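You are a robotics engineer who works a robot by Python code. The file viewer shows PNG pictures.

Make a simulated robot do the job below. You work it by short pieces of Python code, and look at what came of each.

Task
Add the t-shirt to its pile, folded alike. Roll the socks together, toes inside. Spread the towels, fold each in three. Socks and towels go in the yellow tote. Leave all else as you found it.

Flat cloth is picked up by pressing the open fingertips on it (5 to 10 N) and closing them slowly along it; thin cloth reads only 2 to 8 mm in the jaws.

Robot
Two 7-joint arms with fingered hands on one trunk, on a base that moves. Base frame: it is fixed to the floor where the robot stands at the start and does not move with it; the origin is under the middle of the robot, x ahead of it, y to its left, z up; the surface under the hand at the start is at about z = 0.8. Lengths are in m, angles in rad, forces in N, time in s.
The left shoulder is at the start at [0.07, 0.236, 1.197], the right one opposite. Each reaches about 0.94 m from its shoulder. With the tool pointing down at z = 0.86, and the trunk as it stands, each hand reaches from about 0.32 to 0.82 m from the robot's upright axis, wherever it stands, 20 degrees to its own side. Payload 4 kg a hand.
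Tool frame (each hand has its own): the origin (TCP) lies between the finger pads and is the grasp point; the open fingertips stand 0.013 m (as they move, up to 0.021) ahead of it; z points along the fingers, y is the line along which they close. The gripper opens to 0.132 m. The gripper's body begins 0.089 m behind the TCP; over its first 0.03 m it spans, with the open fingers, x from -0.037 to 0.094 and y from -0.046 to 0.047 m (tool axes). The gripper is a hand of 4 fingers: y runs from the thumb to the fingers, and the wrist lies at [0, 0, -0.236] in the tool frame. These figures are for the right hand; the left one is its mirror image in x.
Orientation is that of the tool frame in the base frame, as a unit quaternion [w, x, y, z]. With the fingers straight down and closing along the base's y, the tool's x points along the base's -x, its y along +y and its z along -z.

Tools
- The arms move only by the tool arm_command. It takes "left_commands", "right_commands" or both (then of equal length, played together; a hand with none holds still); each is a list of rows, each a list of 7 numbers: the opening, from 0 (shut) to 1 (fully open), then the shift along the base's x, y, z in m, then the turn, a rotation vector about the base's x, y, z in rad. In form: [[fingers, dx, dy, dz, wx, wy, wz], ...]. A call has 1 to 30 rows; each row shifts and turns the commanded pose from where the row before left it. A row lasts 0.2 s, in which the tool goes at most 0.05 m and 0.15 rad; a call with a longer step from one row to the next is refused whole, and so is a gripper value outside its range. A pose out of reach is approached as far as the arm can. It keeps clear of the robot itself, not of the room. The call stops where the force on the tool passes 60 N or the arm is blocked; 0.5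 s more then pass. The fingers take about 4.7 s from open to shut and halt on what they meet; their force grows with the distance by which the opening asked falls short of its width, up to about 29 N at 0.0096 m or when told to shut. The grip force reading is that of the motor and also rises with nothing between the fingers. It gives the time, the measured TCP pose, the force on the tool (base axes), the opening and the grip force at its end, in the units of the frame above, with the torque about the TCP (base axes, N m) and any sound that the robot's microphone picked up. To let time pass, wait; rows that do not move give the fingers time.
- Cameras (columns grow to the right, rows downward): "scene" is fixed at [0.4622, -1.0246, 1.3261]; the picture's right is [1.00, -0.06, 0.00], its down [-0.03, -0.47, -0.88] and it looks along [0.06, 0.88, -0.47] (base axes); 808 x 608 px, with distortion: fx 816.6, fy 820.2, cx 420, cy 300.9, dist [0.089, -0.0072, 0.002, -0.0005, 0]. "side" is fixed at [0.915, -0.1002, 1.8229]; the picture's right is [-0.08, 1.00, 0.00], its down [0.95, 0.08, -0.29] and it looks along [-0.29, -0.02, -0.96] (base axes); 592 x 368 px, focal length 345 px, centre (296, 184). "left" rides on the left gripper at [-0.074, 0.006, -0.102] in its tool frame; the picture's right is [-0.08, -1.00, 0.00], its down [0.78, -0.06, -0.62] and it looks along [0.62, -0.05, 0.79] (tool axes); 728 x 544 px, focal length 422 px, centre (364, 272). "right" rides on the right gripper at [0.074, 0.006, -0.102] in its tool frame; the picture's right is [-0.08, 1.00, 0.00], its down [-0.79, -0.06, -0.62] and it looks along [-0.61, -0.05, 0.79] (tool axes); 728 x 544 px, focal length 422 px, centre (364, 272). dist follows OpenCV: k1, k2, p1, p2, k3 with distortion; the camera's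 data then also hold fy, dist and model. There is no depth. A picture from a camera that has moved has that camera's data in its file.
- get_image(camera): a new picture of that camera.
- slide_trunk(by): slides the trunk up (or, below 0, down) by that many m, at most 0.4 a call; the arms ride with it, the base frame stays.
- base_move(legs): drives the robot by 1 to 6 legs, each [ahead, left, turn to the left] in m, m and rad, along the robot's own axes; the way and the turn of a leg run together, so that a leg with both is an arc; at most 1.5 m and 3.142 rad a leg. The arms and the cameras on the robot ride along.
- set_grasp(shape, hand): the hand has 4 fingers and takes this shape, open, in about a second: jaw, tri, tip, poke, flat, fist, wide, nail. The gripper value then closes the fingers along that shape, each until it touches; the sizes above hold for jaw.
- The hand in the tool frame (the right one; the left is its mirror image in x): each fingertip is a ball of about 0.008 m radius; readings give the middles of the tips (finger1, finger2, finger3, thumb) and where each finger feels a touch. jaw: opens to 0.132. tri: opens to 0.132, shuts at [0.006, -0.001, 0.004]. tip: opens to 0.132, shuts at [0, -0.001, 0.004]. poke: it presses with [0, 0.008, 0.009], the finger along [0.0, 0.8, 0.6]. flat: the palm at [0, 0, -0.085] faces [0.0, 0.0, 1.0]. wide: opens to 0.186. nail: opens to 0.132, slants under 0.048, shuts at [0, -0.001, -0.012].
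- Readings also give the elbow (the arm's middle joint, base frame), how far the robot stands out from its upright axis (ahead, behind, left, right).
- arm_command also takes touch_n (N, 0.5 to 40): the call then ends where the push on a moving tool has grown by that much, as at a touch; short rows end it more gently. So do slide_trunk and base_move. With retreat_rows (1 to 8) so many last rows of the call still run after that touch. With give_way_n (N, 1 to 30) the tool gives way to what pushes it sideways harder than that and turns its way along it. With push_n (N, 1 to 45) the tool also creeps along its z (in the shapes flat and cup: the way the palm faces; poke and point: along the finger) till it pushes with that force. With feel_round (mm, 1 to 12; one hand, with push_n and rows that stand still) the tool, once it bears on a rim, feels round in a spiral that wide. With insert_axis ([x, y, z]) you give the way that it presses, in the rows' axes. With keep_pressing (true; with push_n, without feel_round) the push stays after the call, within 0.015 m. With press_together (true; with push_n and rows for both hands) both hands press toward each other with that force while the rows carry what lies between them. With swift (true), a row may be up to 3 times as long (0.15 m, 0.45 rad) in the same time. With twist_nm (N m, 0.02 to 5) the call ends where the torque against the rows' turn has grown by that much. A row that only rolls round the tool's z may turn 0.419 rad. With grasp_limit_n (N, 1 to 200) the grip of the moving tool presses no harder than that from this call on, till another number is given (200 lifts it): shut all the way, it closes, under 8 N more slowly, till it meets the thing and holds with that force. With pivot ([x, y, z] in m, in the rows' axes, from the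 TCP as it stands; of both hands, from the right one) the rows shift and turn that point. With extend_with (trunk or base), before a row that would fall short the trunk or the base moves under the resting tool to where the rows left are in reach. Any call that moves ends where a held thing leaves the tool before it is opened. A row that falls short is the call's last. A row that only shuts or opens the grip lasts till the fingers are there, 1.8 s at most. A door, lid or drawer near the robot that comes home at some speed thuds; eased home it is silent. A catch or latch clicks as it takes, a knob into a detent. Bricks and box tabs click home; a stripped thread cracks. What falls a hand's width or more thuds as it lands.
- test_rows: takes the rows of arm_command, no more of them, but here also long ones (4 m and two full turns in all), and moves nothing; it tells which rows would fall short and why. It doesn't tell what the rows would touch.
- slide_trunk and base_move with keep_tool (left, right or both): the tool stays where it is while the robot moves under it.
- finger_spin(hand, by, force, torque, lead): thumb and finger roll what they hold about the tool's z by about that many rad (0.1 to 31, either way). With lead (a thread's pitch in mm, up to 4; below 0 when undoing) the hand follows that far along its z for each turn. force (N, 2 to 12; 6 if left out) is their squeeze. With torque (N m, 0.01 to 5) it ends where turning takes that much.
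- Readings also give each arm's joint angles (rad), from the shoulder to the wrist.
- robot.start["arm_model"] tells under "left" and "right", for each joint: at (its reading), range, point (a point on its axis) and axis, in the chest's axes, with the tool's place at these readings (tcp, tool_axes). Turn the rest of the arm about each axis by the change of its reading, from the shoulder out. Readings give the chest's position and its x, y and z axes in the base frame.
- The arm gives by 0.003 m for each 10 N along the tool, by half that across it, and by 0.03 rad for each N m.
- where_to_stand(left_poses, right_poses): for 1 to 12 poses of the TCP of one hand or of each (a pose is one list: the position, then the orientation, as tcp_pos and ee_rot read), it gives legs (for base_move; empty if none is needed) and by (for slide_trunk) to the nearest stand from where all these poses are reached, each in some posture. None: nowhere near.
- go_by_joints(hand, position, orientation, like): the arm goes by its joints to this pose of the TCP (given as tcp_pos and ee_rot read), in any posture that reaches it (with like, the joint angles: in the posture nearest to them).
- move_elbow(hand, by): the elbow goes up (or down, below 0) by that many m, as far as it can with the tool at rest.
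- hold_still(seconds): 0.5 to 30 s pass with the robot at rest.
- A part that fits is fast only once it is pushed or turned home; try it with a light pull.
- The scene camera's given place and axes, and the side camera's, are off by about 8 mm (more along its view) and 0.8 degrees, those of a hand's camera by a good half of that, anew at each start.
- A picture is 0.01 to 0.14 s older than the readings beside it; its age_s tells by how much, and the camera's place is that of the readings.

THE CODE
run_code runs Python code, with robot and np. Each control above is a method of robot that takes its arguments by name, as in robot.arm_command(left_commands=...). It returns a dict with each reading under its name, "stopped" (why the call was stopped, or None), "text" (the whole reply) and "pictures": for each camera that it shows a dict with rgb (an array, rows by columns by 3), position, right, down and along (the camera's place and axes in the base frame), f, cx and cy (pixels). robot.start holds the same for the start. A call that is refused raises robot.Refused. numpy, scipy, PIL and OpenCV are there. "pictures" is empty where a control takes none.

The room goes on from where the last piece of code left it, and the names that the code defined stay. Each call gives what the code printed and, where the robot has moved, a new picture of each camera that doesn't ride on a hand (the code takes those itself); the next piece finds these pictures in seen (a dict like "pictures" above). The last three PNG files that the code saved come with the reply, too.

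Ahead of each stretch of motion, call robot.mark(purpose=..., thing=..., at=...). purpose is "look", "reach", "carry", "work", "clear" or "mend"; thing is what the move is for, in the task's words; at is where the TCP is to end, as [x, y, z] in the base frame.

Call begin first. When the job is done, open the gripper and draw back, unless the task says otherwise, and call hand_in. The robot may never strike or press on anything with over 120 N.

Request:
begin()

```text
The code runs in /workdir/runs/start0.
clock: 0.0
left_tcp_pos: [0.5268, 0.1865, 1.0111]
left_ee_rot: [-0.001, -0.001, 1.0, -0.004]
left_ft_force: [0.0, 0.0, 0.0]
left_ft_torque: [0.0, 0.0, 0.0]
left_opening: 0.1318
left_finger_force: 0.1
left_shape: jaw
left_fingertips: [[-0.0226, 0.0742, 0.0058], [-0.0003, 0.0746, 0.0058], [0.0235, 0.074, 0.005], [0.0001, -0.0758, 0.0043]]
left_joint angles: [2.258, 0.546, -2.155, 1.817, -1.236, 0.515, -1.953]
left_elbow: [0.321, 0.3939, 1.3809]
right_tcp_pos: [0.4479, -0.1902, 1.0438]
right_ee_rot: [-0.004, 0.003, 1.0, -0.001]
right_ft_force: [0.0, 0.0, 0.0]
right_ft_torque: [0.0, 0.0, 0.0]
right_opening: 0.1318
right_finger_force: 0.1
right_shape: jaw
right_fingertips: [[0.0237, 0.0738, 0.0046], [-0.0003, 0.0742, 0.005], [-0.0231, 0.0732, 0.005], [-0.0001, -0.0748, 0.0044]]
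right_joint angles: [2.454, 0.634, -2.166, 2.105, -1.211, 0.585, 1.368]
right_elbow: [0.2711, -0.4201, 1.4141]
trunk travel left (down, up): [-0.676, 0.264]
robot x, y, heading: [0.0007, 0.0008, -0.0]
stands out: [0.63, 0.29, 0.47, 0.5]
chest position: [0.0044, -0.0001, 1.1966]
chest axes: [[1.0, 0.0, -0.0034], [0.0, 1.0, 0.0001], [0.0034, -0.0001, 1.0]]
at 0 s; pictures: scene, side
```

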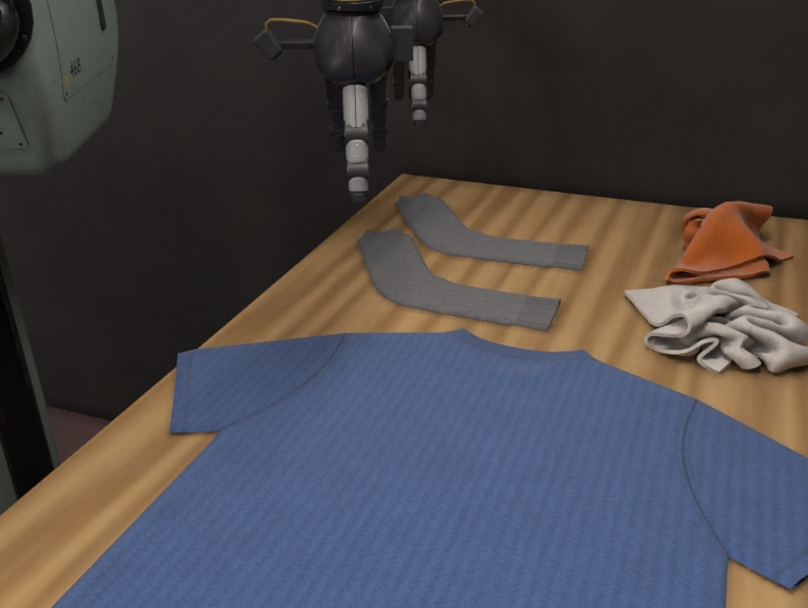

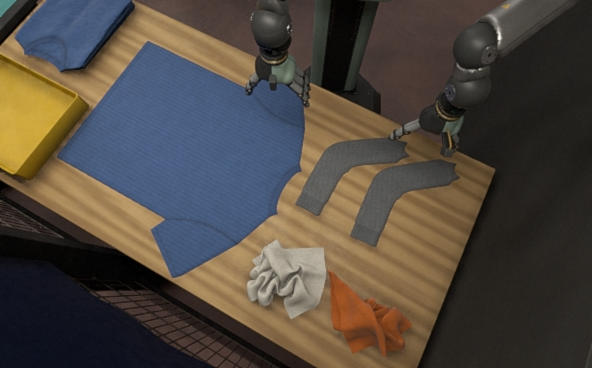

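```python
import cv2, os
from PIL import Image
print(robot.start.keys())
print(robot.start['arm_model'])
P={}
for c in ['scene','side','left','right']:
    r=robot.get_image(camera=c)
    print(r.keys())
    p=r['pictures'][c]; P[c]=p
    print(c,{k:v for k,v in p.items() if k!='rgb'})
def save(a,n,s=1):
    if s!=1: a=cv2.resize(a,None,fx=s,fy=s,interpolation=cv2.INTER_CUBIC)
    Image.fromarray(a).save(n)
save(P['side']['rgb'],'side.png',3)
save(P['left']['rgb'],'left.png',1.5)
save(P['right']['rgb'],'right.png',1.5)
```

```text
dict_keys(['stopped', 'text', 'clock', 'left_tcp_pos', 'left_ee_rot', 'left_ft_force', 'left_ft_torque', 'left_opening', 'left_finger_force', 'left_shape', 'left_fingertips', 'left_joint angles', 'left_elbow', 'right_tcp_pos', 'right_ee_rot', 'right_ft_force', 'right_ft_torque', 'right_opening', 'right_finger_force', 'right_shape', 'right_fingertips', 'right_joint angles', 'right_elbow', 'trunk travel left (down, up)', 'robot x, y, heading', 'stands out', 'chest position', 'chest axes', 'pictures', 'arm_model'])
{'left': {'at': [2.25933, 0.54611, -2.15513, 1.81654, -1.23622, 0.5147, -1.95215], 'range': [[-1.15192, 2.96706], [-0.40143, 2.56563], [-2.56563, 2.56563], [0.03491, 2.51327], [-1.46608, 1.46608], [-2.00713, 2.00713], [-3.00197, 3.00197]], 'point': [[0.0659, 0.1623, 0.0005], [0.0659, 0.2356, 0.0005], [0.1345, 0.2897, 0.0573], [0.316, 0.3936, 0.1852], [0.4827, 0.1749, 0.1232], [0.5188, 0.1887, 0.0549], [0.519, 0.1882, -0.0001]], 'axis': [[0.0, -1.0, 0.0001], [-0.638, 0.0001, 0.77], [-0.658, -0.5193, -0.5452], [0.3116, 0.4713, -0.8251], [-0.805, -0.3303, -0.4928], [-0.3744, 0.9272, -0.0098], [-0.0043, 0.0089, 1.0]], 'slides': [False, False, False, False, False, False, False], 'tcp': [0.5198, 0.1866, -0.1814], 'tool_axes': [[-1.0, -0.0024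, -0.0043], [-0.0024, 1.0, -0.0089], [0.0043, -0.0089, -1.0]]}, 'right': {'at': [2.45376, 0.63408, -2.16648, 2.10434, -1.21178, 0.58486, 1.36781], 'range': [[-1.15192, 2.96706], [-0.40143, 2.56563], [-2.56563, 2.56563], [0.03491, 2.51327], [-1.46608, 1.46608], [-2.00713, 2.00713], [-3.00197, 3.00197]], 'point': [[0.0659, -0.1622, 0.0005], [0.0659, -0.2354, 0.0005], [0.119, -0.2972, 0.0656], [0.2662, -0.4203, 0.2181], [0.3989, -0.1804, 0.1525], [0.4411, -0.1894, 0.087], [0.441, -0.1895, 0.032]], 'axis': [[0.0, -1.0, 0.0001], [0.7748, 0.0, -0.6322], [0.5093, -0.5924, 0.6242], [-0.4312, 0.452, 0.7808], [0.8173, -0.1709, 0.5503], [0.2063, 0.9785, -0.0026], [-0.0027, -0.0021, -1.0]], 'slides': [False, False, False, False, False, False, False], 'tcp': [0.4405, -0.1899, -0.1493], 'tool_axes': [[-1.0, 0.0049, 0.0027], [0.0048, 1.0, -0.0021], [-0.0027, -0.0021, -1.0]]}}
dict_keys(['stopped', 'text', 'taken', 'pictures'])
scene {'position': array([ 0.4622, -1.0246,  1.3261]), 'right': array([ 0.998 , -0.0626,  0.    ]), 'down': array([-0.0292, -0.465 , -0.8848]), 'along': array([ 0.0554,  0.8831, -0.4659]), 'f': 816.6, 'cx': 420.0, 'cy': 300.9, 'fy': 820.2, 'dist': array([ 0.089 , -0.0072,  0.002 , -0.0005,  0.    ]), 'model': 'radial', 'age_s': 0.025}
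dict_keys(['stopped', 'text', 'taken', 'pictures'])
side {'position': array([ 0.915 , -0.1002,  1.8229]), 'right': array([-0.0803,  0.9968,  0.    ]), 'down': array([ 0.9533,  0.0768, -0.2921]), 'along': array([-0.2911, -0.0235, -0.9564]), 'f': 345.2, 'cx': 296.0, 'cy': 184.0, 'age_s': 0.035}
dict_keys(['stopped', 'text', 'taken', 'pictures'])
left {'position': array([0.6024, 0.1928, 1.1118]), 'right': array([ 0.0804, -0.9968,  0.0081]), 'down': array([-0.7836, -0.0582,  0.6185]), 'along': array([-0.616 , -0.0561, -0.7858]), 'f': 422.5, 'cx': 364.0, 'cy': 272.0, 'age_s': 0.051}
dict_keys(['stopped', 'text', 'taken', 'pictures'])
right {'position': array([ 0.375 , -0.1839,  1.1463]), 'right': array([ 0.0815,  0.9967, -0.0022]), 'down': array([ 0.79  , -0.0633,  0.6099]), 'along': array([ 0.6076, -0.0514, -0.7926]), 'f': 422.5, 'cx': 364.0, 'cy': 272.0, 'age_s': 0.036}
at 0 s; pictures: side.png, left.png, right.png
```

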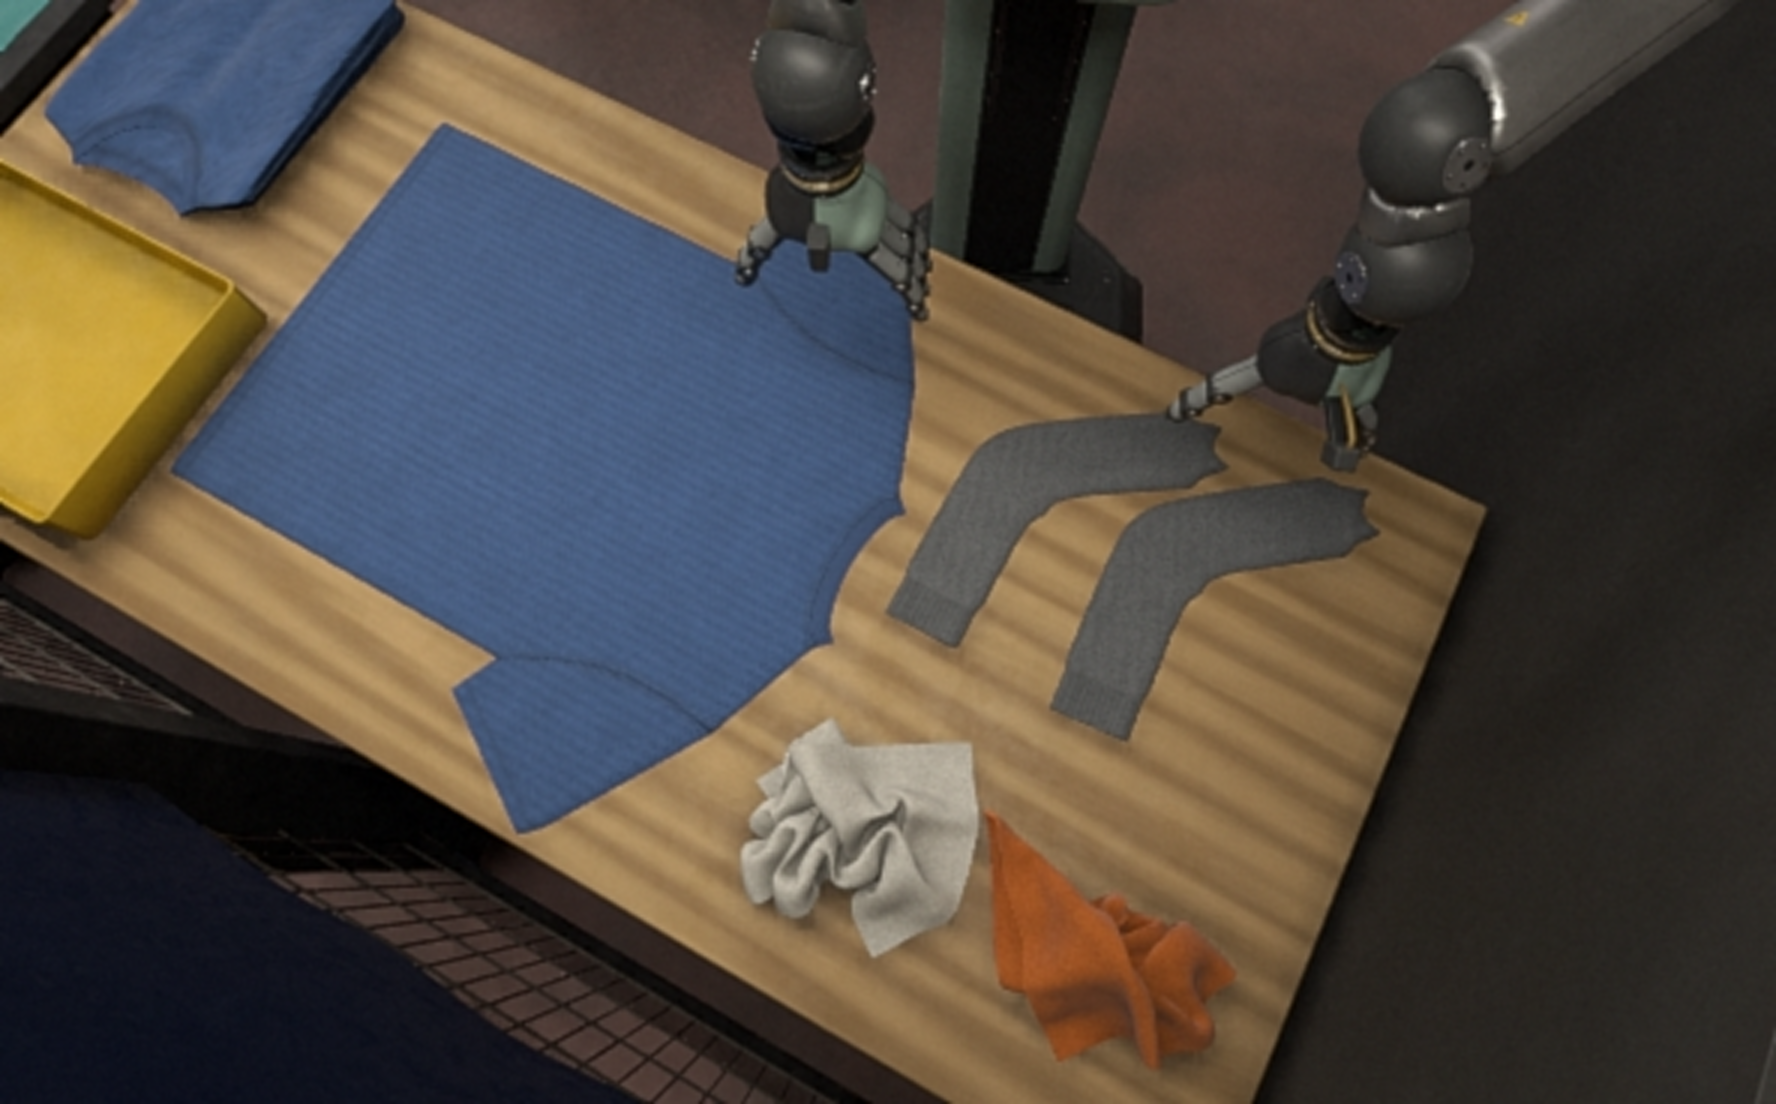

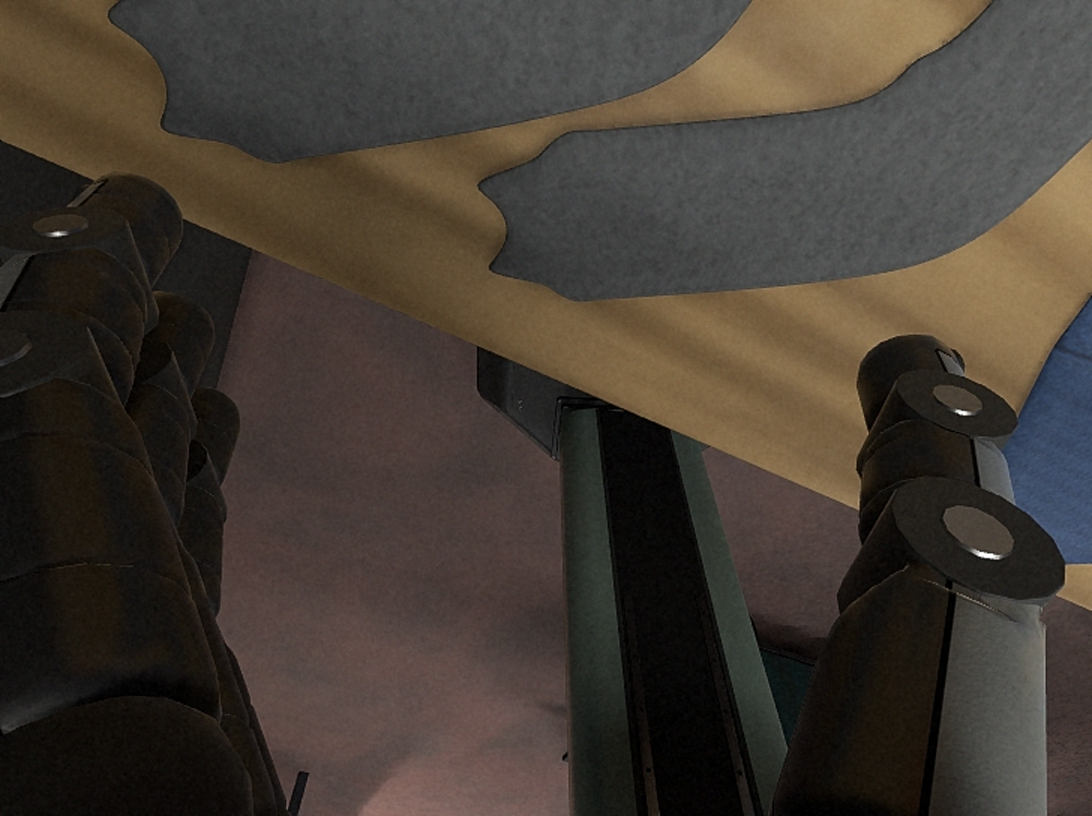

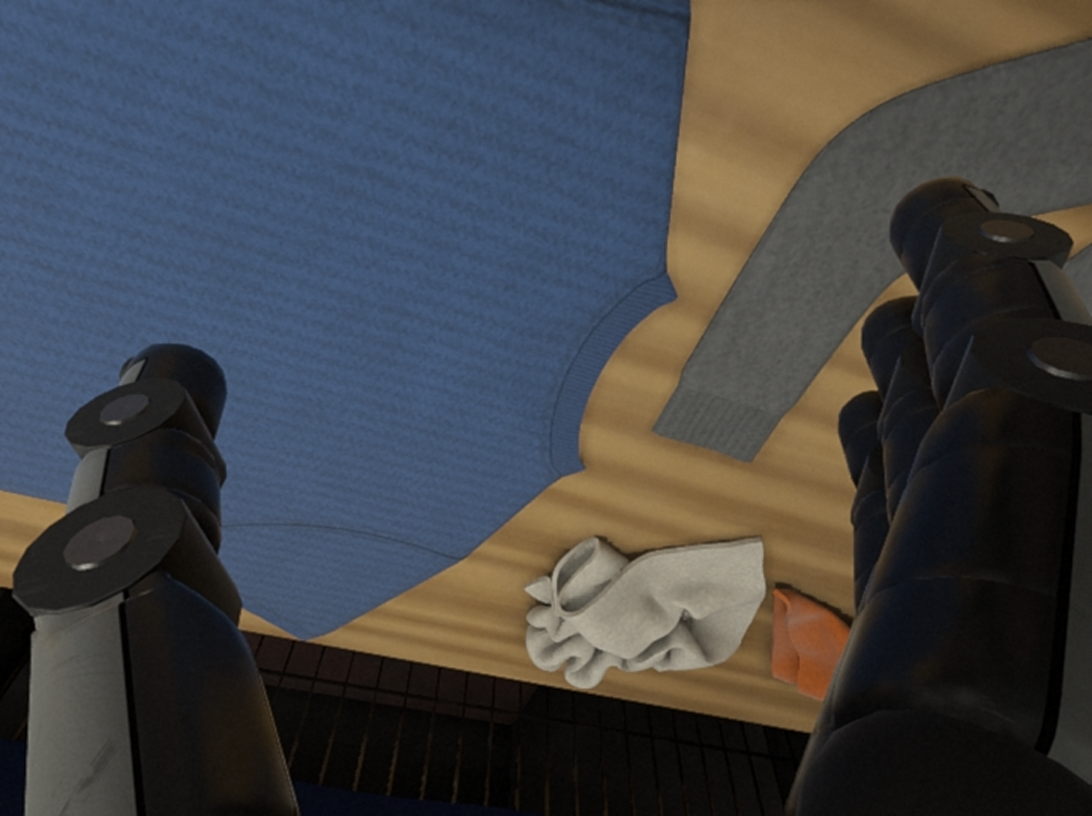

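```python
def ray(p,u,v):
    fy=p.get('fy',p['f'])
    if 'dist' in p and p['dist'] is not None:
        K=np.array([[p['f'],0,p['cx']],[0,fy,p['cy']],[0,0,1]])
        x,y=cv2.undistortPoints(np.array([[[u,v]]],float),K,np.array(p['dist']))[0,0]
    else:
        x=(u-p['cx'])/p['f']; y=(v-p['cy'])/fy
    d=x*np.array(p['right'])+y*np.array(p['down'])+np.array(p['along'])
    return d/np.linalg.norm(d)
def onz(p,u,v,z=0.8):
    d=ray(p,u,v); o=np.array(p['position']); return o+d*(z-o[2])/d[2]
def proj(p,X):
    X=np.asarray(X,float)-np.array(p['position'])
    zc=X@np.array(p['along']); x=X@np.array(p['right'])/zc; y=X@np.array(p['down'])/zc
    if 'dist' in p and p['dist'] is not None:
        k1,k2,p1,p2,k3=p['dist']; r2=x*x+y*y; g=1+k1*r2+k2*r2**2+k3*r2**3
        x,y=x*g+2*p1*x*y+p2*(r2+2*x*x), y*g+p1*(r2+2*y*y)+2*p2*x*y
    u=p['f']*x+p['cx']; v=p.get('fy',p['f'])*y+p['cy']
    u=np.where(zc>0.01,u,-1e4)
    return np.stack([u,v],-1)
def tri(obs):
    A=np.zeros((3,3));b=np.zeros(3)
    for p,u,v in obs:
        d=ray(p,u,v);M=np.eye(3)-np.outer(d,d);A+=M;b+=M@np.array(p['position'])
    X=np.linalg.solve(A,b)
    return X,[np.round(proj(p,X)-[u,v],1) for p,u,v in obs]
np.set_printoptions(precision=4,suppress=True)
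S=P['side'];C=P['scene'];L=P['left'];R=P['right']
print('corner',tri([(S,1487/3,508/3),(C,403,174)]))
print('collar near',tri([(S,903/3,512/3),(C,462,329),(R,677/1.5,297/1.5)]))
print('collar far',tri([(S,832/3,642/3),(C,584,350),(R,585/1.5,467/1.5)]))
print('cuff a',tri([(S,888/3,612/3),(C,547,331),(R,653/1.5,431/1.5)]))
print('cuff b',tri([(S,958/3,646/3),(C,561,299),(R,752/1.5,461/1.5)]))
print('toe',tri([(S,1228/3,467/3),(L,478/1.5,186/1.5)]))
for n,(u,v) in dict(tc=(1487,508),te=(410,2),tf1=(0,545),tf2=(945,1103),tr=(1255,1100),hemN=(444,123),hemF=(172,470),pitF=(497,658),slF1=(454,690),slF2=(520,833),shF=(712,730),colF=(832,642),colN=(903,512),shN=(914,385)).items():
    print(n,onz(S,u/3,v/3))
```

```text
corner (array([0.5174, 0.4862, 0.8101]), [array([-0.9,  2.4]), array([-3.5, -2. ])])
collar near (array([ 0.5651, -0.1169,  0.8038]), [array([-1.3,  1.4]), array([-6.3,  0.8]), array([4.1, 4.7])])
collar far (array([ 0.7071, -0.178 ,  0.8009]), [array([-1.5,  1.3]), array([-8.1,  3.2]), array([4. , 6.3])])
cuff a (array([ 0.6728, -0.1264,  0.8011]), [array([-2.2,  1.6]), array([-7. ,  1.8]), array([5.7, 4.4])])
cuff b (array([ 0.7046, -0.0539,  0.8068]), [array([-2.2,  2. ]), array([-7.8,  2.7]), array([6.2, 5.8])])
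toe (array([0.5076, 0.2101, 0.8526]), [array([0.3, 1.4]), array([1.7, 7.1])])
tc [0.5053 0.4956 0.8   ]
te [-0.0556 -0.7696  0.8   ]
tf1 [ 0.6699 -1.042   0.8   ]
tf2 [ 1.1098 -0.0337  0.8   ]
tr [1.0852 0.2408 0.8   ]
hemN [ 0.1172 -0.6912  0.8   ]
hemF [ 0.5741 -0.888   0.8   ]
pitF [ 0.7457 -0.5067  0.8   ]
slF1 [ 0.781  -0.5431  0.8   ]
slF2 [ 0.9112 -0.4527  0.8   ]
shF [ 0.7996 -0.2828  0.8   ]
colF [ 0.7026 -0.1739  0.8   ]
colN [ 0.5588 -0.1132  0.8   ]
shN [ 0.4123 -0.1124  0.8   ]
at 0 s; pictures: none, as the robot has not moved
```

```python
def crop(p,u,v,r=20,s=8):
    a=p['rgb']; a=np.pad(a,((r,r),(r,r),(0,0)))
    return cv2.resize(a[int(v):int(v)+2*r,int(u):int(u)+2*r],None,fx=s,fy=s,interpolation=cv2.INTER_CUBIC)
TH=-0.417
def setframe(th):
    global TH,EA,EB,RT
    TH=th;EA=np.array([np.cos(th),np.sin(th),0]);EB=np.array([-np.sin(th),np.cos(th),0]);RT=np.stack([EA,EB,[0,0,1]],1)
setframe(TH)
def W(t): return RT@np.asarray(t,float)
def T(w): return RT.T@np.asarray(w,float)
def topmap(p,a0,a1,b0,b1,z=0.8,res=0.001,grid=0.05,gain=1.0):
    # picture: up = +a (away from robot), left = +b
    aa=np.arange(a1,a0,-res);bb=np.arange(b1,b0,-res)
    B,A=np.meshgrid(bb,aa)
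    X=A[...,None]*EA+B[...,None]*EB+np.array([0,0,z])
    uv=proj(p,X).astype(np.float32)
    im=cv2.remap(p['rgb'],uv[...,0],uv[...,1],cv2.INTER_CUBIC)
    im=np.clip(im.astype(float)*gain,0,255).astype(np.uint8)
    if grid:
        ov=im.copy()
        for a in np.arange(np.ceil(a0/grid)*grid,a1,grid):
            y=int(round((a1-a)/res));cv2.line(ov,(0,y),(im.shape[1],y),(255,255,255),1)
        for b in np.arange(np.ceil(b0/grid)*grid,b1,grid):
            x=int(round((b1-b)/res));cv2.line(ov,(x,0),(x,im.shape[0]),(255,255,255),1)
        im=cv2.addWeighted(ov,0.22,im,0.78,0)
        for a in np.arange(np.ceil(a0/grid)*grid,a1,grid):
            y=int(round((a1-a)/res));cv2.putText(im,'%.2f'%a,(2,y-2),0,0.4,(0,255,0),1)
        for b in np.arange(np.ceil(b0/grid)*grid,b1,grid):
            x=int(round((b1-b)/res));cv2.putText(im,'%.2f'%b,(x-16,12),0,0.4,(0,255,0),1)
    return im
def multi(cam,n=8):
    ps=[robot.get_image(camera=cam)['pictures'][cam] for i in range(n)]
    p=dict(ps[-1]);p['rgb']=np.clip(np.mean([q['rgb'].astype(float) for q in ps],0)+.5,0,255).astype(np.uint8);return p
S=multi('side')
save(topmap(S,0.15,1.15,-1.35,0.75,res=0.0012,grid=0.1),'map.png')
save(S['rgb'][0:110,0:170],'pile.png',8)
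save(topmap(C,0.2,1.1,-0.5,0.7,res=0.001,grid=0.1),'map2.png')
```

```text
at 0 s; pictures: map.png, pile.png, map2.png
```

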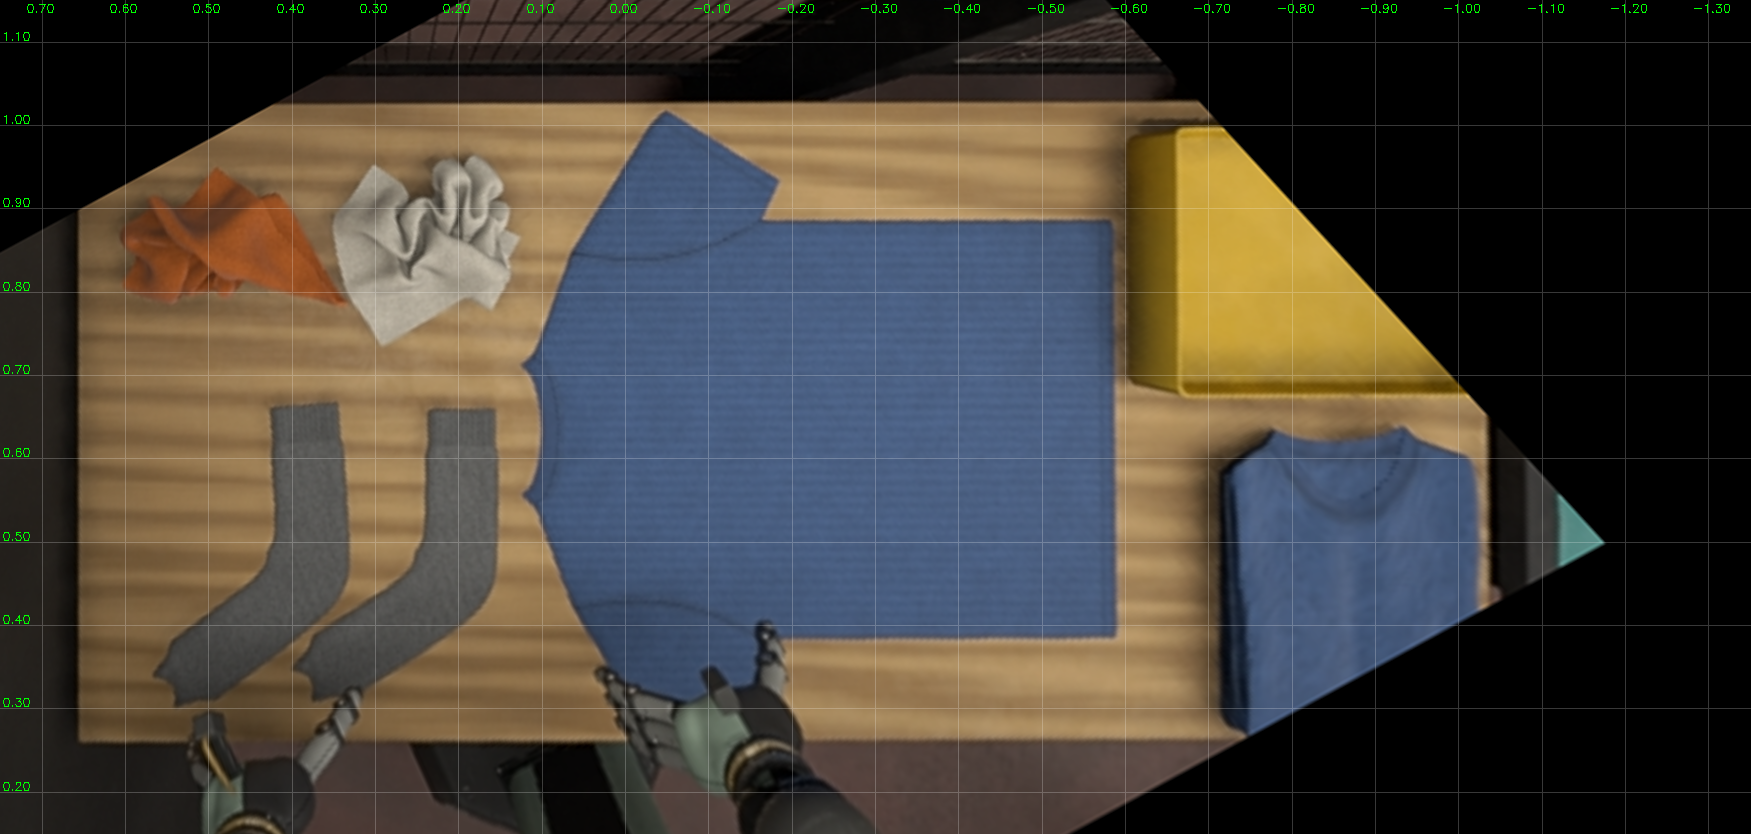

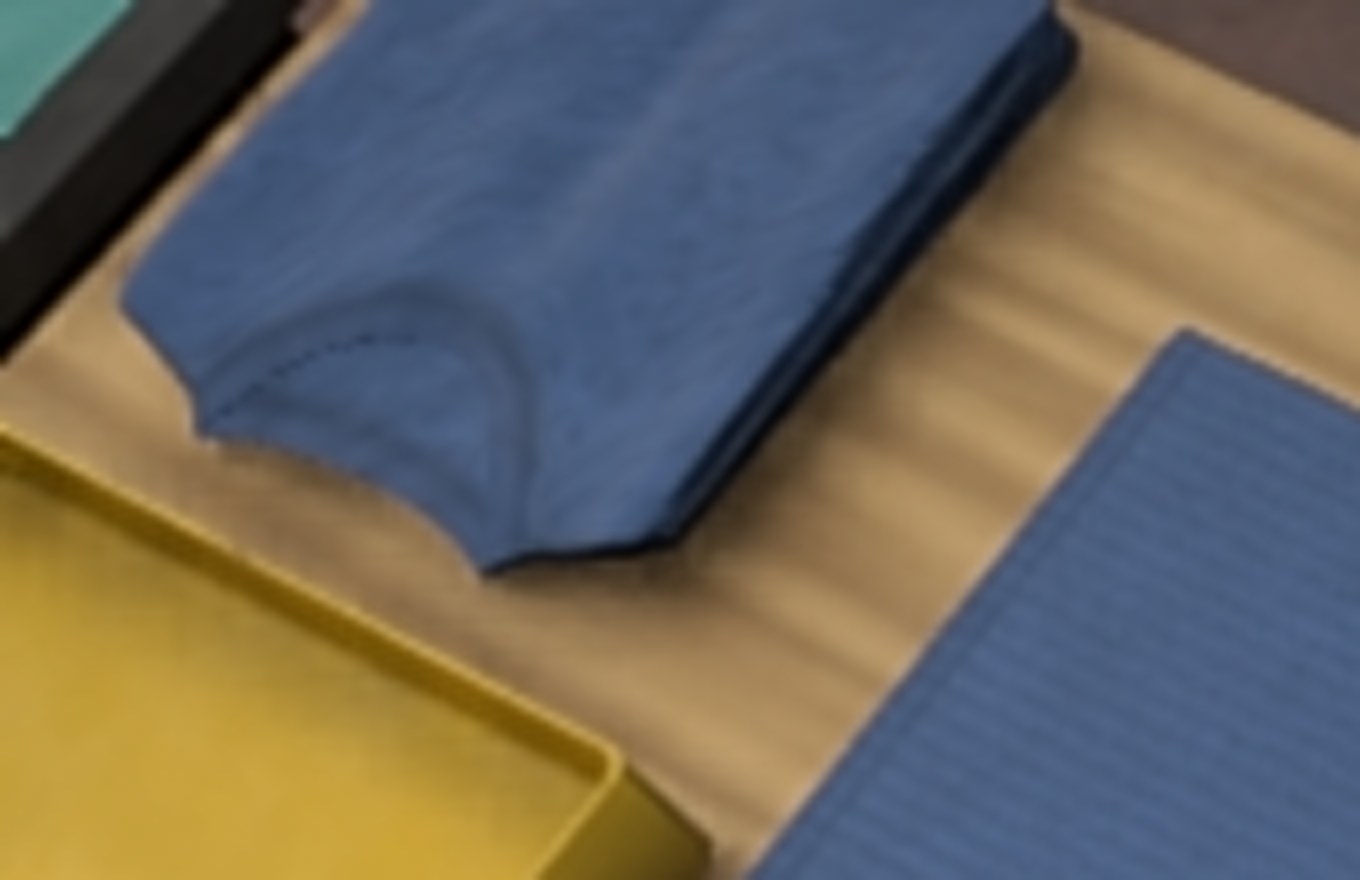

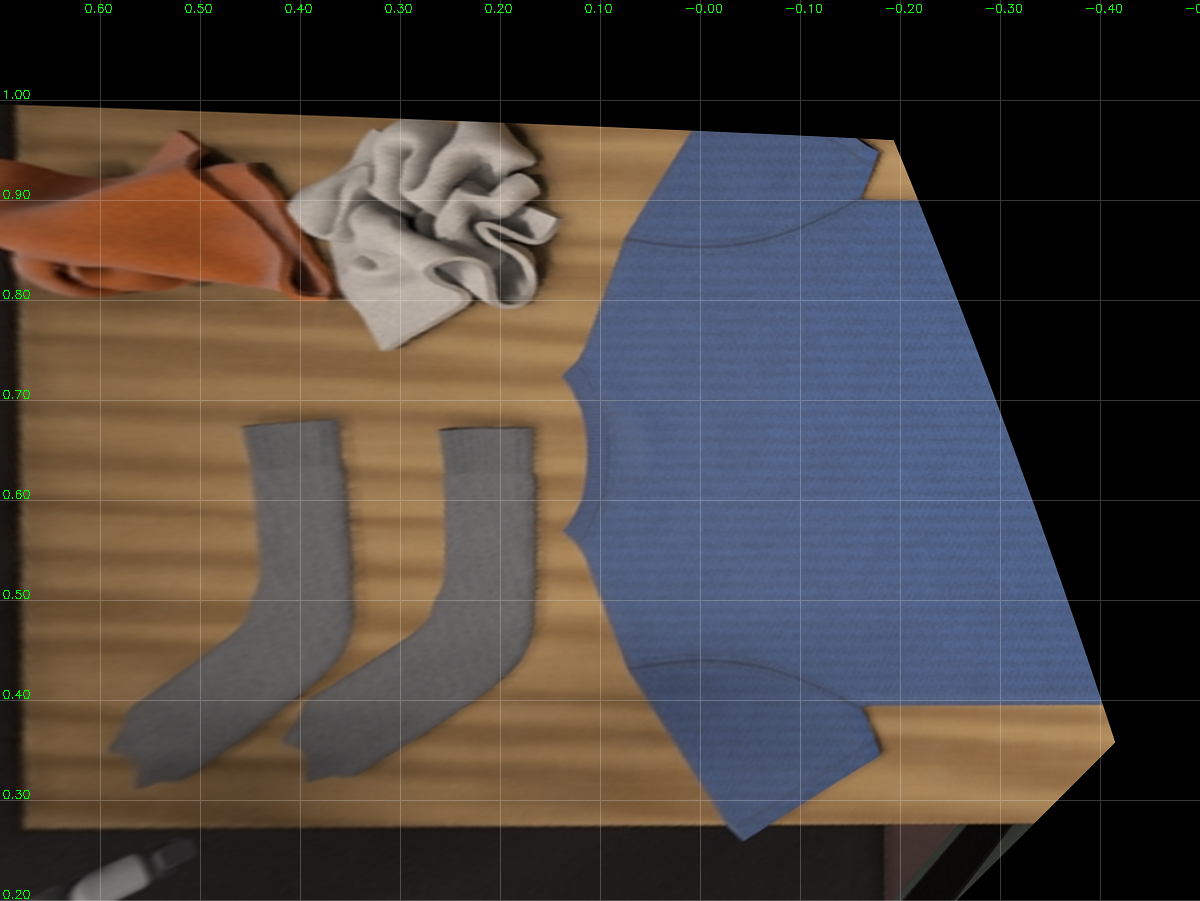

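```python
import time,datetime
from scipy.spatial.transform import Rotation as Rot, Slerp
from scipy.optimize import least_squares
AM=robot.start['arm_model']
def fk(h,q):
    m=AM[h];Rr=np.eye(3);t=np.zeros(3);pts=[]
    for i in range(7):
        p=np.array(m['point'][i]);ax=np.array(m['axis'][i]);ax=ax/np.linalg.norm(ax)
        pts.append(Rr@p+t)
        Ri=Rot.from_rotvec(ax*(q[i]-m['at'][i])).as_matrix()
        t=Rr@(p-Ri@p)+t;Rr=Rr@Ri
    return Rr@np.array(m['tcp'])+t, Rr@np.array(m['tool_axes']).T, pts
for h in ['left','right']:
    p,Rm,pts=fk(h,robot.start[h+'_joint angles'])
    print(p+robot.start['chest position'],np.round(Rm,3),[np.round(np.linalg.norm(pts[i+1]-pts[i]),3) for i in range(6)], np.linalg.norm(pts[3]-pts[1]),np.linalg.norm(pts[5]-pts[3]))
C=multi('scene',4);L=multi('left',4);R=multi('right',4)
def montage(items,r=14,s=10,cols=8):
    ims=[]
    for p,u,v in items:
        a=np.pad(p['rgb'],((r,r),(r,r),(0,0)));ui,vi=int(round(u)),int(round(v))
        c=cv2.resize(a[vi:vi+2*r+1,ui:ui+2*r+1],None,fx=s,fy=s,interpolation=cv2.INTER_CUBIC).copy()
        x=int((r+u-ui+.5)*s);y=int((r+v-vi+.5)*s);cv2.circle(c,(x,y),3,(255,0,0),-1);ims.append(c)
    while len(ims)%cols: ims.append(np.zeros_like(ims[0]))
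    return np.vstack([np.hstack(ims[i:i+cols]) for i in range(0,len(ims),cols)])
s3=lambda u,v:('S',(u+.5)/3-.5,(v+.5)/3-.5)
r15=lambda u,v:('R',(u+.5)/1.5-.5,(v+.5)/1.5-.5)
l15=lambda u,v:('L',(u+.5)/1.5-.5,(v+.5)/1.5-.5)
F={'corner':[s3(1487,508),('C',403,174)],
'colN':[s3(904,512),('C',462,329),r15(677,297)],
'colF':[s3(832,642),('C',584,350),r15(585,467)],
'cuffa':[s3(888,612),('C',547,331),r15(653,431)],
'cuffb':[s3(958,646),('C',561,299),r15(752,461)],
'cuffc':[s3(1051,709),('C',583,269)],
'cuffd':[s3(1129,741),('C',588,246)],
'shF':[s3(712,730),('C',696,400),r15(466,557)],
'pitF':[s3(497,658),('C',728,557)],
'slF1':[s3(454,690),('C',794,588)],
'slF2':[s3(520,833),r15(308,641)],
'shN':[s3(914,385),('C',346,334),r15(690,18)],
'toe1':[s3(1228,467),l15(478,186)],
'toe2':[s3(1221,427),l15(489,268)],
'toe3':[s3(1379,533),l15(108,17)],
'toe4':[s3(1368,491),l15(161,126)],
'tw':[s3(971,742),('C',625,291),r15(763,537)]}
CAM={'S':S,'C':C,'L':L,'R':R}
it=[(CAM[c],u,v) for k in F for c,u,v in F[k]]
save(montage(it,r=10,s=9,cols=9),'m.png')
```

```text
[0.5238 0.1863 1.0146] [[-1.    -0.001  0.003]
 [-0.001  1.    -0.009]
 [-0.003 -0.009 -1.   ]] [np.float64(0.073), np.float64(0.104), np.float64(0.245), np.float64(0.282), np.float64(0.078), np.float64(0.055)] 0.34875220412752717 0.3163843765201908
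[ 0.4447 -0.1896  1.0474] [[-1.     0.004 -0.002]
 [ 0.004  1.    -0.002]
 [ 0.002 -0.002 -1.   ]] [np.float64(0.073), np.float64(0.104), np.float64(0.245), np.float64(0.282), np.float64(0.078), np.float64(0.055)] 0.34879486806823473 0.3180001693215644
at 0 s; pictures: m.png
```

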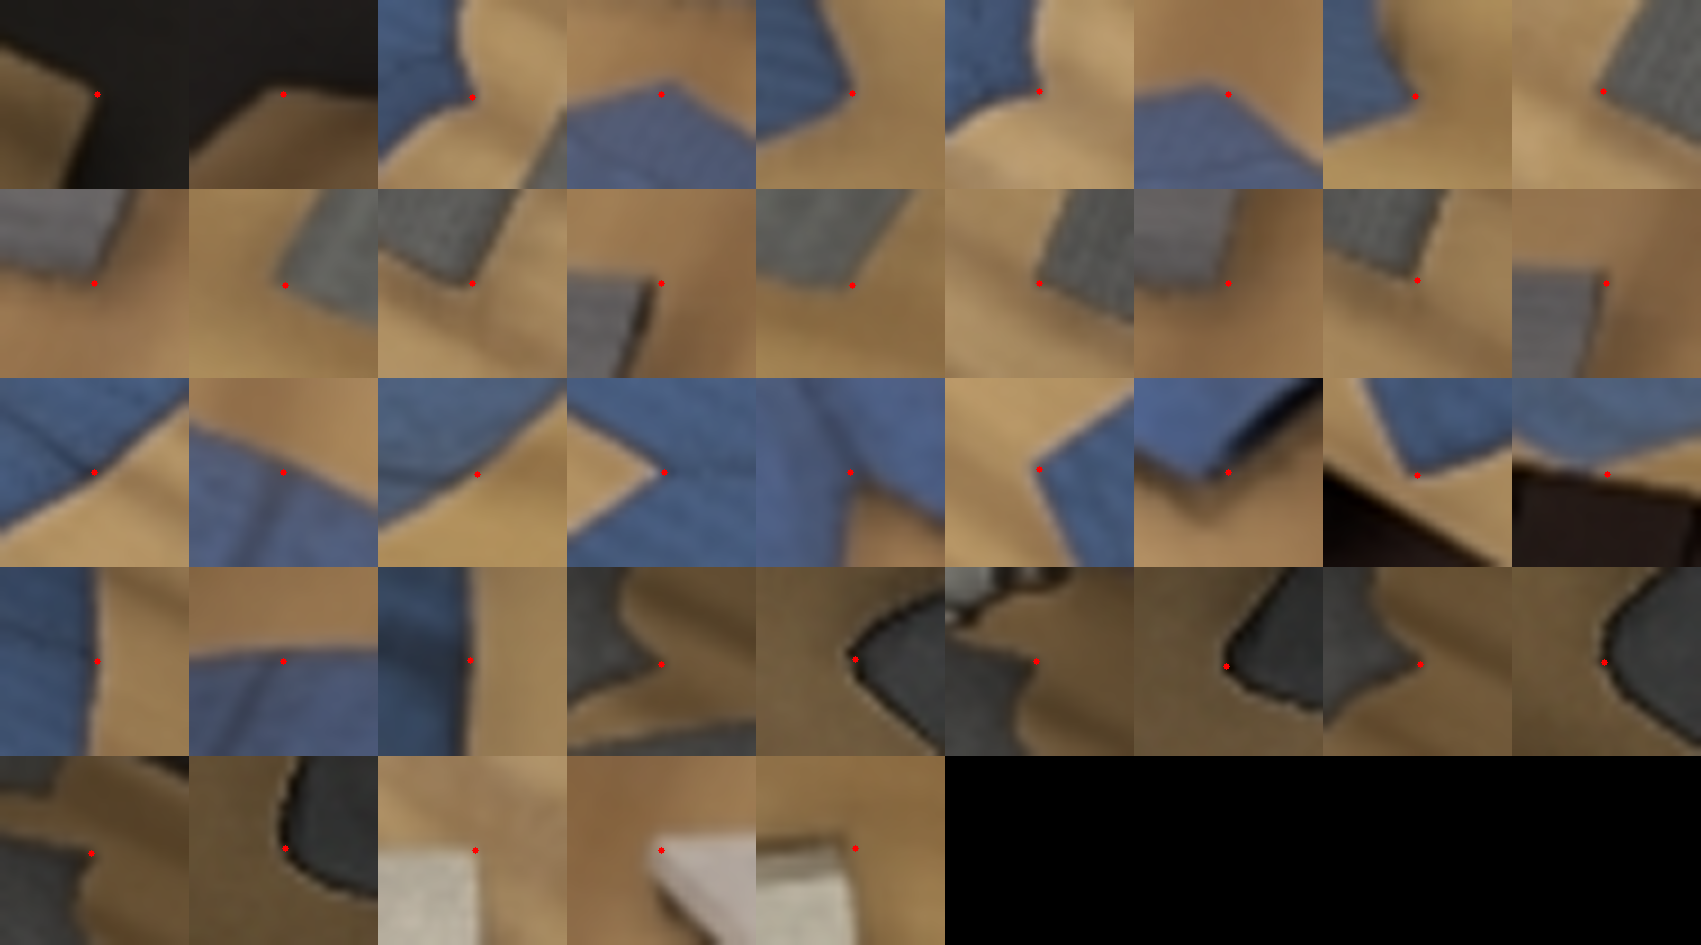

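```python
def adj(p,d):
    q=dict(p);Rr=Rot.from_rotvec(d[3:6]).as_matrix()
    q['position']=np.array(p['position'])+d[:3]
    for k in ['right','down','along']: q[k]=Rr@np.array(p[k])
    return q
F['corner'][1]=('C',402,173.2);F['colN'][1]=('C',462.7,327.6);F['colF'][1]=('C',583.5,348.8)
F['cuffa'][1]=('C',547,330.5);F['cuffb'][1]=('C',560,298.7);F['cuffc'][1]=('C',582,269);F['cuffd'][1]=('C',588,244.8)
F['shN'][1]=('C',345.5,332.6);F['slF1'][1]=('C',792,589);F['pitF'][1]=('C',728.6,556.5)
thick={'corner':0,'tw':0.008}
names=list(F);cams=['S','C','L','R']
def res(x):
    d={c:x[6*i:6*i+6] for i,c in enumerate(cams)};zt=x[24];r=[]
    cc={c:adj(CAM[c],d[c]) for c in cams}
    for j,k in enumerate(names):
        X=np.array([x[25+2*j],x[26+2*j],zt+thick.get(k,0.004)])
        for c,u,v in F[k]: r+=list((proj(cc[c],X)-[u,v])/(0.5 if c=='S' else 1.0))
    for c in cams:
        s=1 if c in 'SC' else 0.65
        r+=list(d[c][:3]/(0.006*s))+list(d[c][3:]/(0.009*s))
    r.append((zt-0.8)/0.006)
    return np.array(r)
x0=np.r_[np.zeros(24),0.8,np.concatenate([onz(S,*F[k][0][1:])[:2] for k in names])]
o=least_squares(res,x0,loss='soft_l1');x=o.x
print(x[:24].reshape(4,6),x[24],np.sqrt(np.mean(o.fun**2)))
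DC={c:x[6*i:6*i+6] for i,c in enumerate(cams)}
for j,k in enumerate(names): print(k,T([x[25+2*j],x[26+2*j],0])[:2])
S1=adj(S,DC['S'])
for n,(u,v) in dict(tc=(1487,508),te=(410,2),tf1=(0,545),tf2=(945,1103),tr=(1255,1100),hemN=(444,123),hemF=(172,470)).items():
    print(n,T(onz(S1,(u+.5)/3-.5,(v+.5)/3-.5,x[24])))
```

```text
[[ 0.0025 -0.0032  0.0001 -0.0048 -0.0067 -0.0031]
 [ 0.0003  0.003  -0.0035 -0.0062  0.0061  0.0029]
 [-0.0015  0.0013 -0.0001 -0.0003  0.0017 -0.0025]
 [ 0.0003 -0.0012  0.0051  0.0017 -0.0048  0.0018]] 0.7941205828163115 0.6876870234670989
corner [0.2733 0.6548]
colN [0.5677 0.121 ]
colF [0.7222 0.1208]
cuffa [0.6705 0.1537]
cuffb [0.6697 0.2354]
cuffc [0.6793 0.3442]
cuffd [0.6722 0.4257]
shF [0.8558 0.0605]
pitF [ 0.8967 -0.1678]
slF1 [ 0.9442 -0.1862]
slF2 [ 1.0278 -0.0518]
shN [0.4318 0.0601]
toe1 [0.3612 0.3971]
toe2 [0.3237 0.3735]
toe3 [0.3526 0.564 ]
toe4 [0.317  0.5381]
tw [0.7465 0.289 ]
tc [0.2735 0.6549 0.7941]
te [ 0.2673 -0.7325  0.7941]
tf1 [ 1.0444 -0.6955  0.7941]
tf2 [1.0413 0.4143 0.7941]
tr [0.9074 0.657  0.7941]
hemN [ 0.394  -0.5914  0.7941]
hemF [ 0.8933 -0.591   0.7941]
at 0 s; pictures: none, as the robot has not moved
```

```python
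ZT=0.797
def cam(name,n=1):
    p=multi(name,n) if n>1 else robot.get_image(camera=name)['pictures'][name]
    if name=='side': return adj(p,DC['S'])
    if name=='scene': return adj(p,DC['C'])
    return p
def gam(a,g=0.6): return (255*(a/255.)**g).astype(np.uint8)
save(gam(L['rgb'],0.5),'l.png',2)
save(gam(S['rgb'],0.6),'s.png',3)
for uv in [(477,347),(477,392),(555,457),(565,400),(700,447),(752,650),(815,665)]:
    print(uv,[T(onz(L,uv[0]/1.5,uv[1]/1.5,z)) for z in (0,0.25)])
def ori(yaw,tilt=0,tdir=0):
    # table axes: tool y (thumb->fingers) points at angle yaw from +a; tool z leans by tilt toward direction tdir
    y=np.array([np.cos(yaw),np.sin(yaw),0]);z=np.array([0,0,-1.]);x=np.cross(y,z)
    M=np.stack([x,y,z],1);d=np.array([np.cos(tdir),np.sin(tdir),0])
    return Rot.from_matrix(RT@Rot.from_rotvec(np.cross(z,d)*tilt).as_matrix()@M)
def q_of(r): q=r.as_quat();return [q[3],q[0],q[1],q[2]]
def r_of(q): return Rot.from_quat([q[1],q[2],q[3],q[0]])
def pose(t,r): return [float(v) for v in list(W(t))+q_of(r)]
def stand(Lp,Rp):
    kw={}
    if Lp: kw['left_poses']=Lp
    if Rp: kw['right_poses']=Rp
    r=robot.where_to_stand(**kw);print(r['text']);return r
r=stand([pose([0.98,-0.09,0.81],ori(0)),pose([0.6,-0.09,0.83],ori(0))],[pose([0.865,-0.55,0.81],ori(0)),pose([0.7,-0.55,0.83],ori(0))])
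r=stand([pose([0.78,-0.09,0.81],ori(0)),pose([0.39,-0.09,0.83],ori(0))],[pose([0.665,-0.55,0.81],ori(0)),pose([0.5,-0.55,0.83],ori(0))])
```

```text
(477, 347) [array([-0.2181,  0.1977,  0.    ]), array([-0.0628,  0.2477,  0.25  ])]
(477, 392) [array([-0.3241,  0.149 ,  0.    ]), array([-0.1449,  0.21  ,  0.25  ])]
(555, 457) [array([-0.4122, -0.0949,  0.    ]), array([-0.2132,  0.0209,  0.25  ])]
(565, 400) [array([-0.2524, -0.0316,  0.    ]), array([-0.0894,  0.07  ,  0.25  ])]
(700, 447) [array([-0.2238, -0.3805,  0.    ]), array([-0.0672, -0.2004,  0.25  ])]
(752, 650) [array([-0.8484, -1.0594,  0.    ]), array([-0.5513, -0.7267,  0.25  ])]
(815, 665) [array([-0.8218, -1.3034,  0.    ]), array([-0.5307, -0.9158,  0.25  ])]
legs: [[0.225, -0.225, 0.0], [0.0, 0.0, -0.524]]
by: -0.1
legs: [[0.15, -0.15, 0.0], [0.0, 0.0, -0.524]]
by: 0.0
at 0 s; pictures: scene, side, l.png, s.png
```

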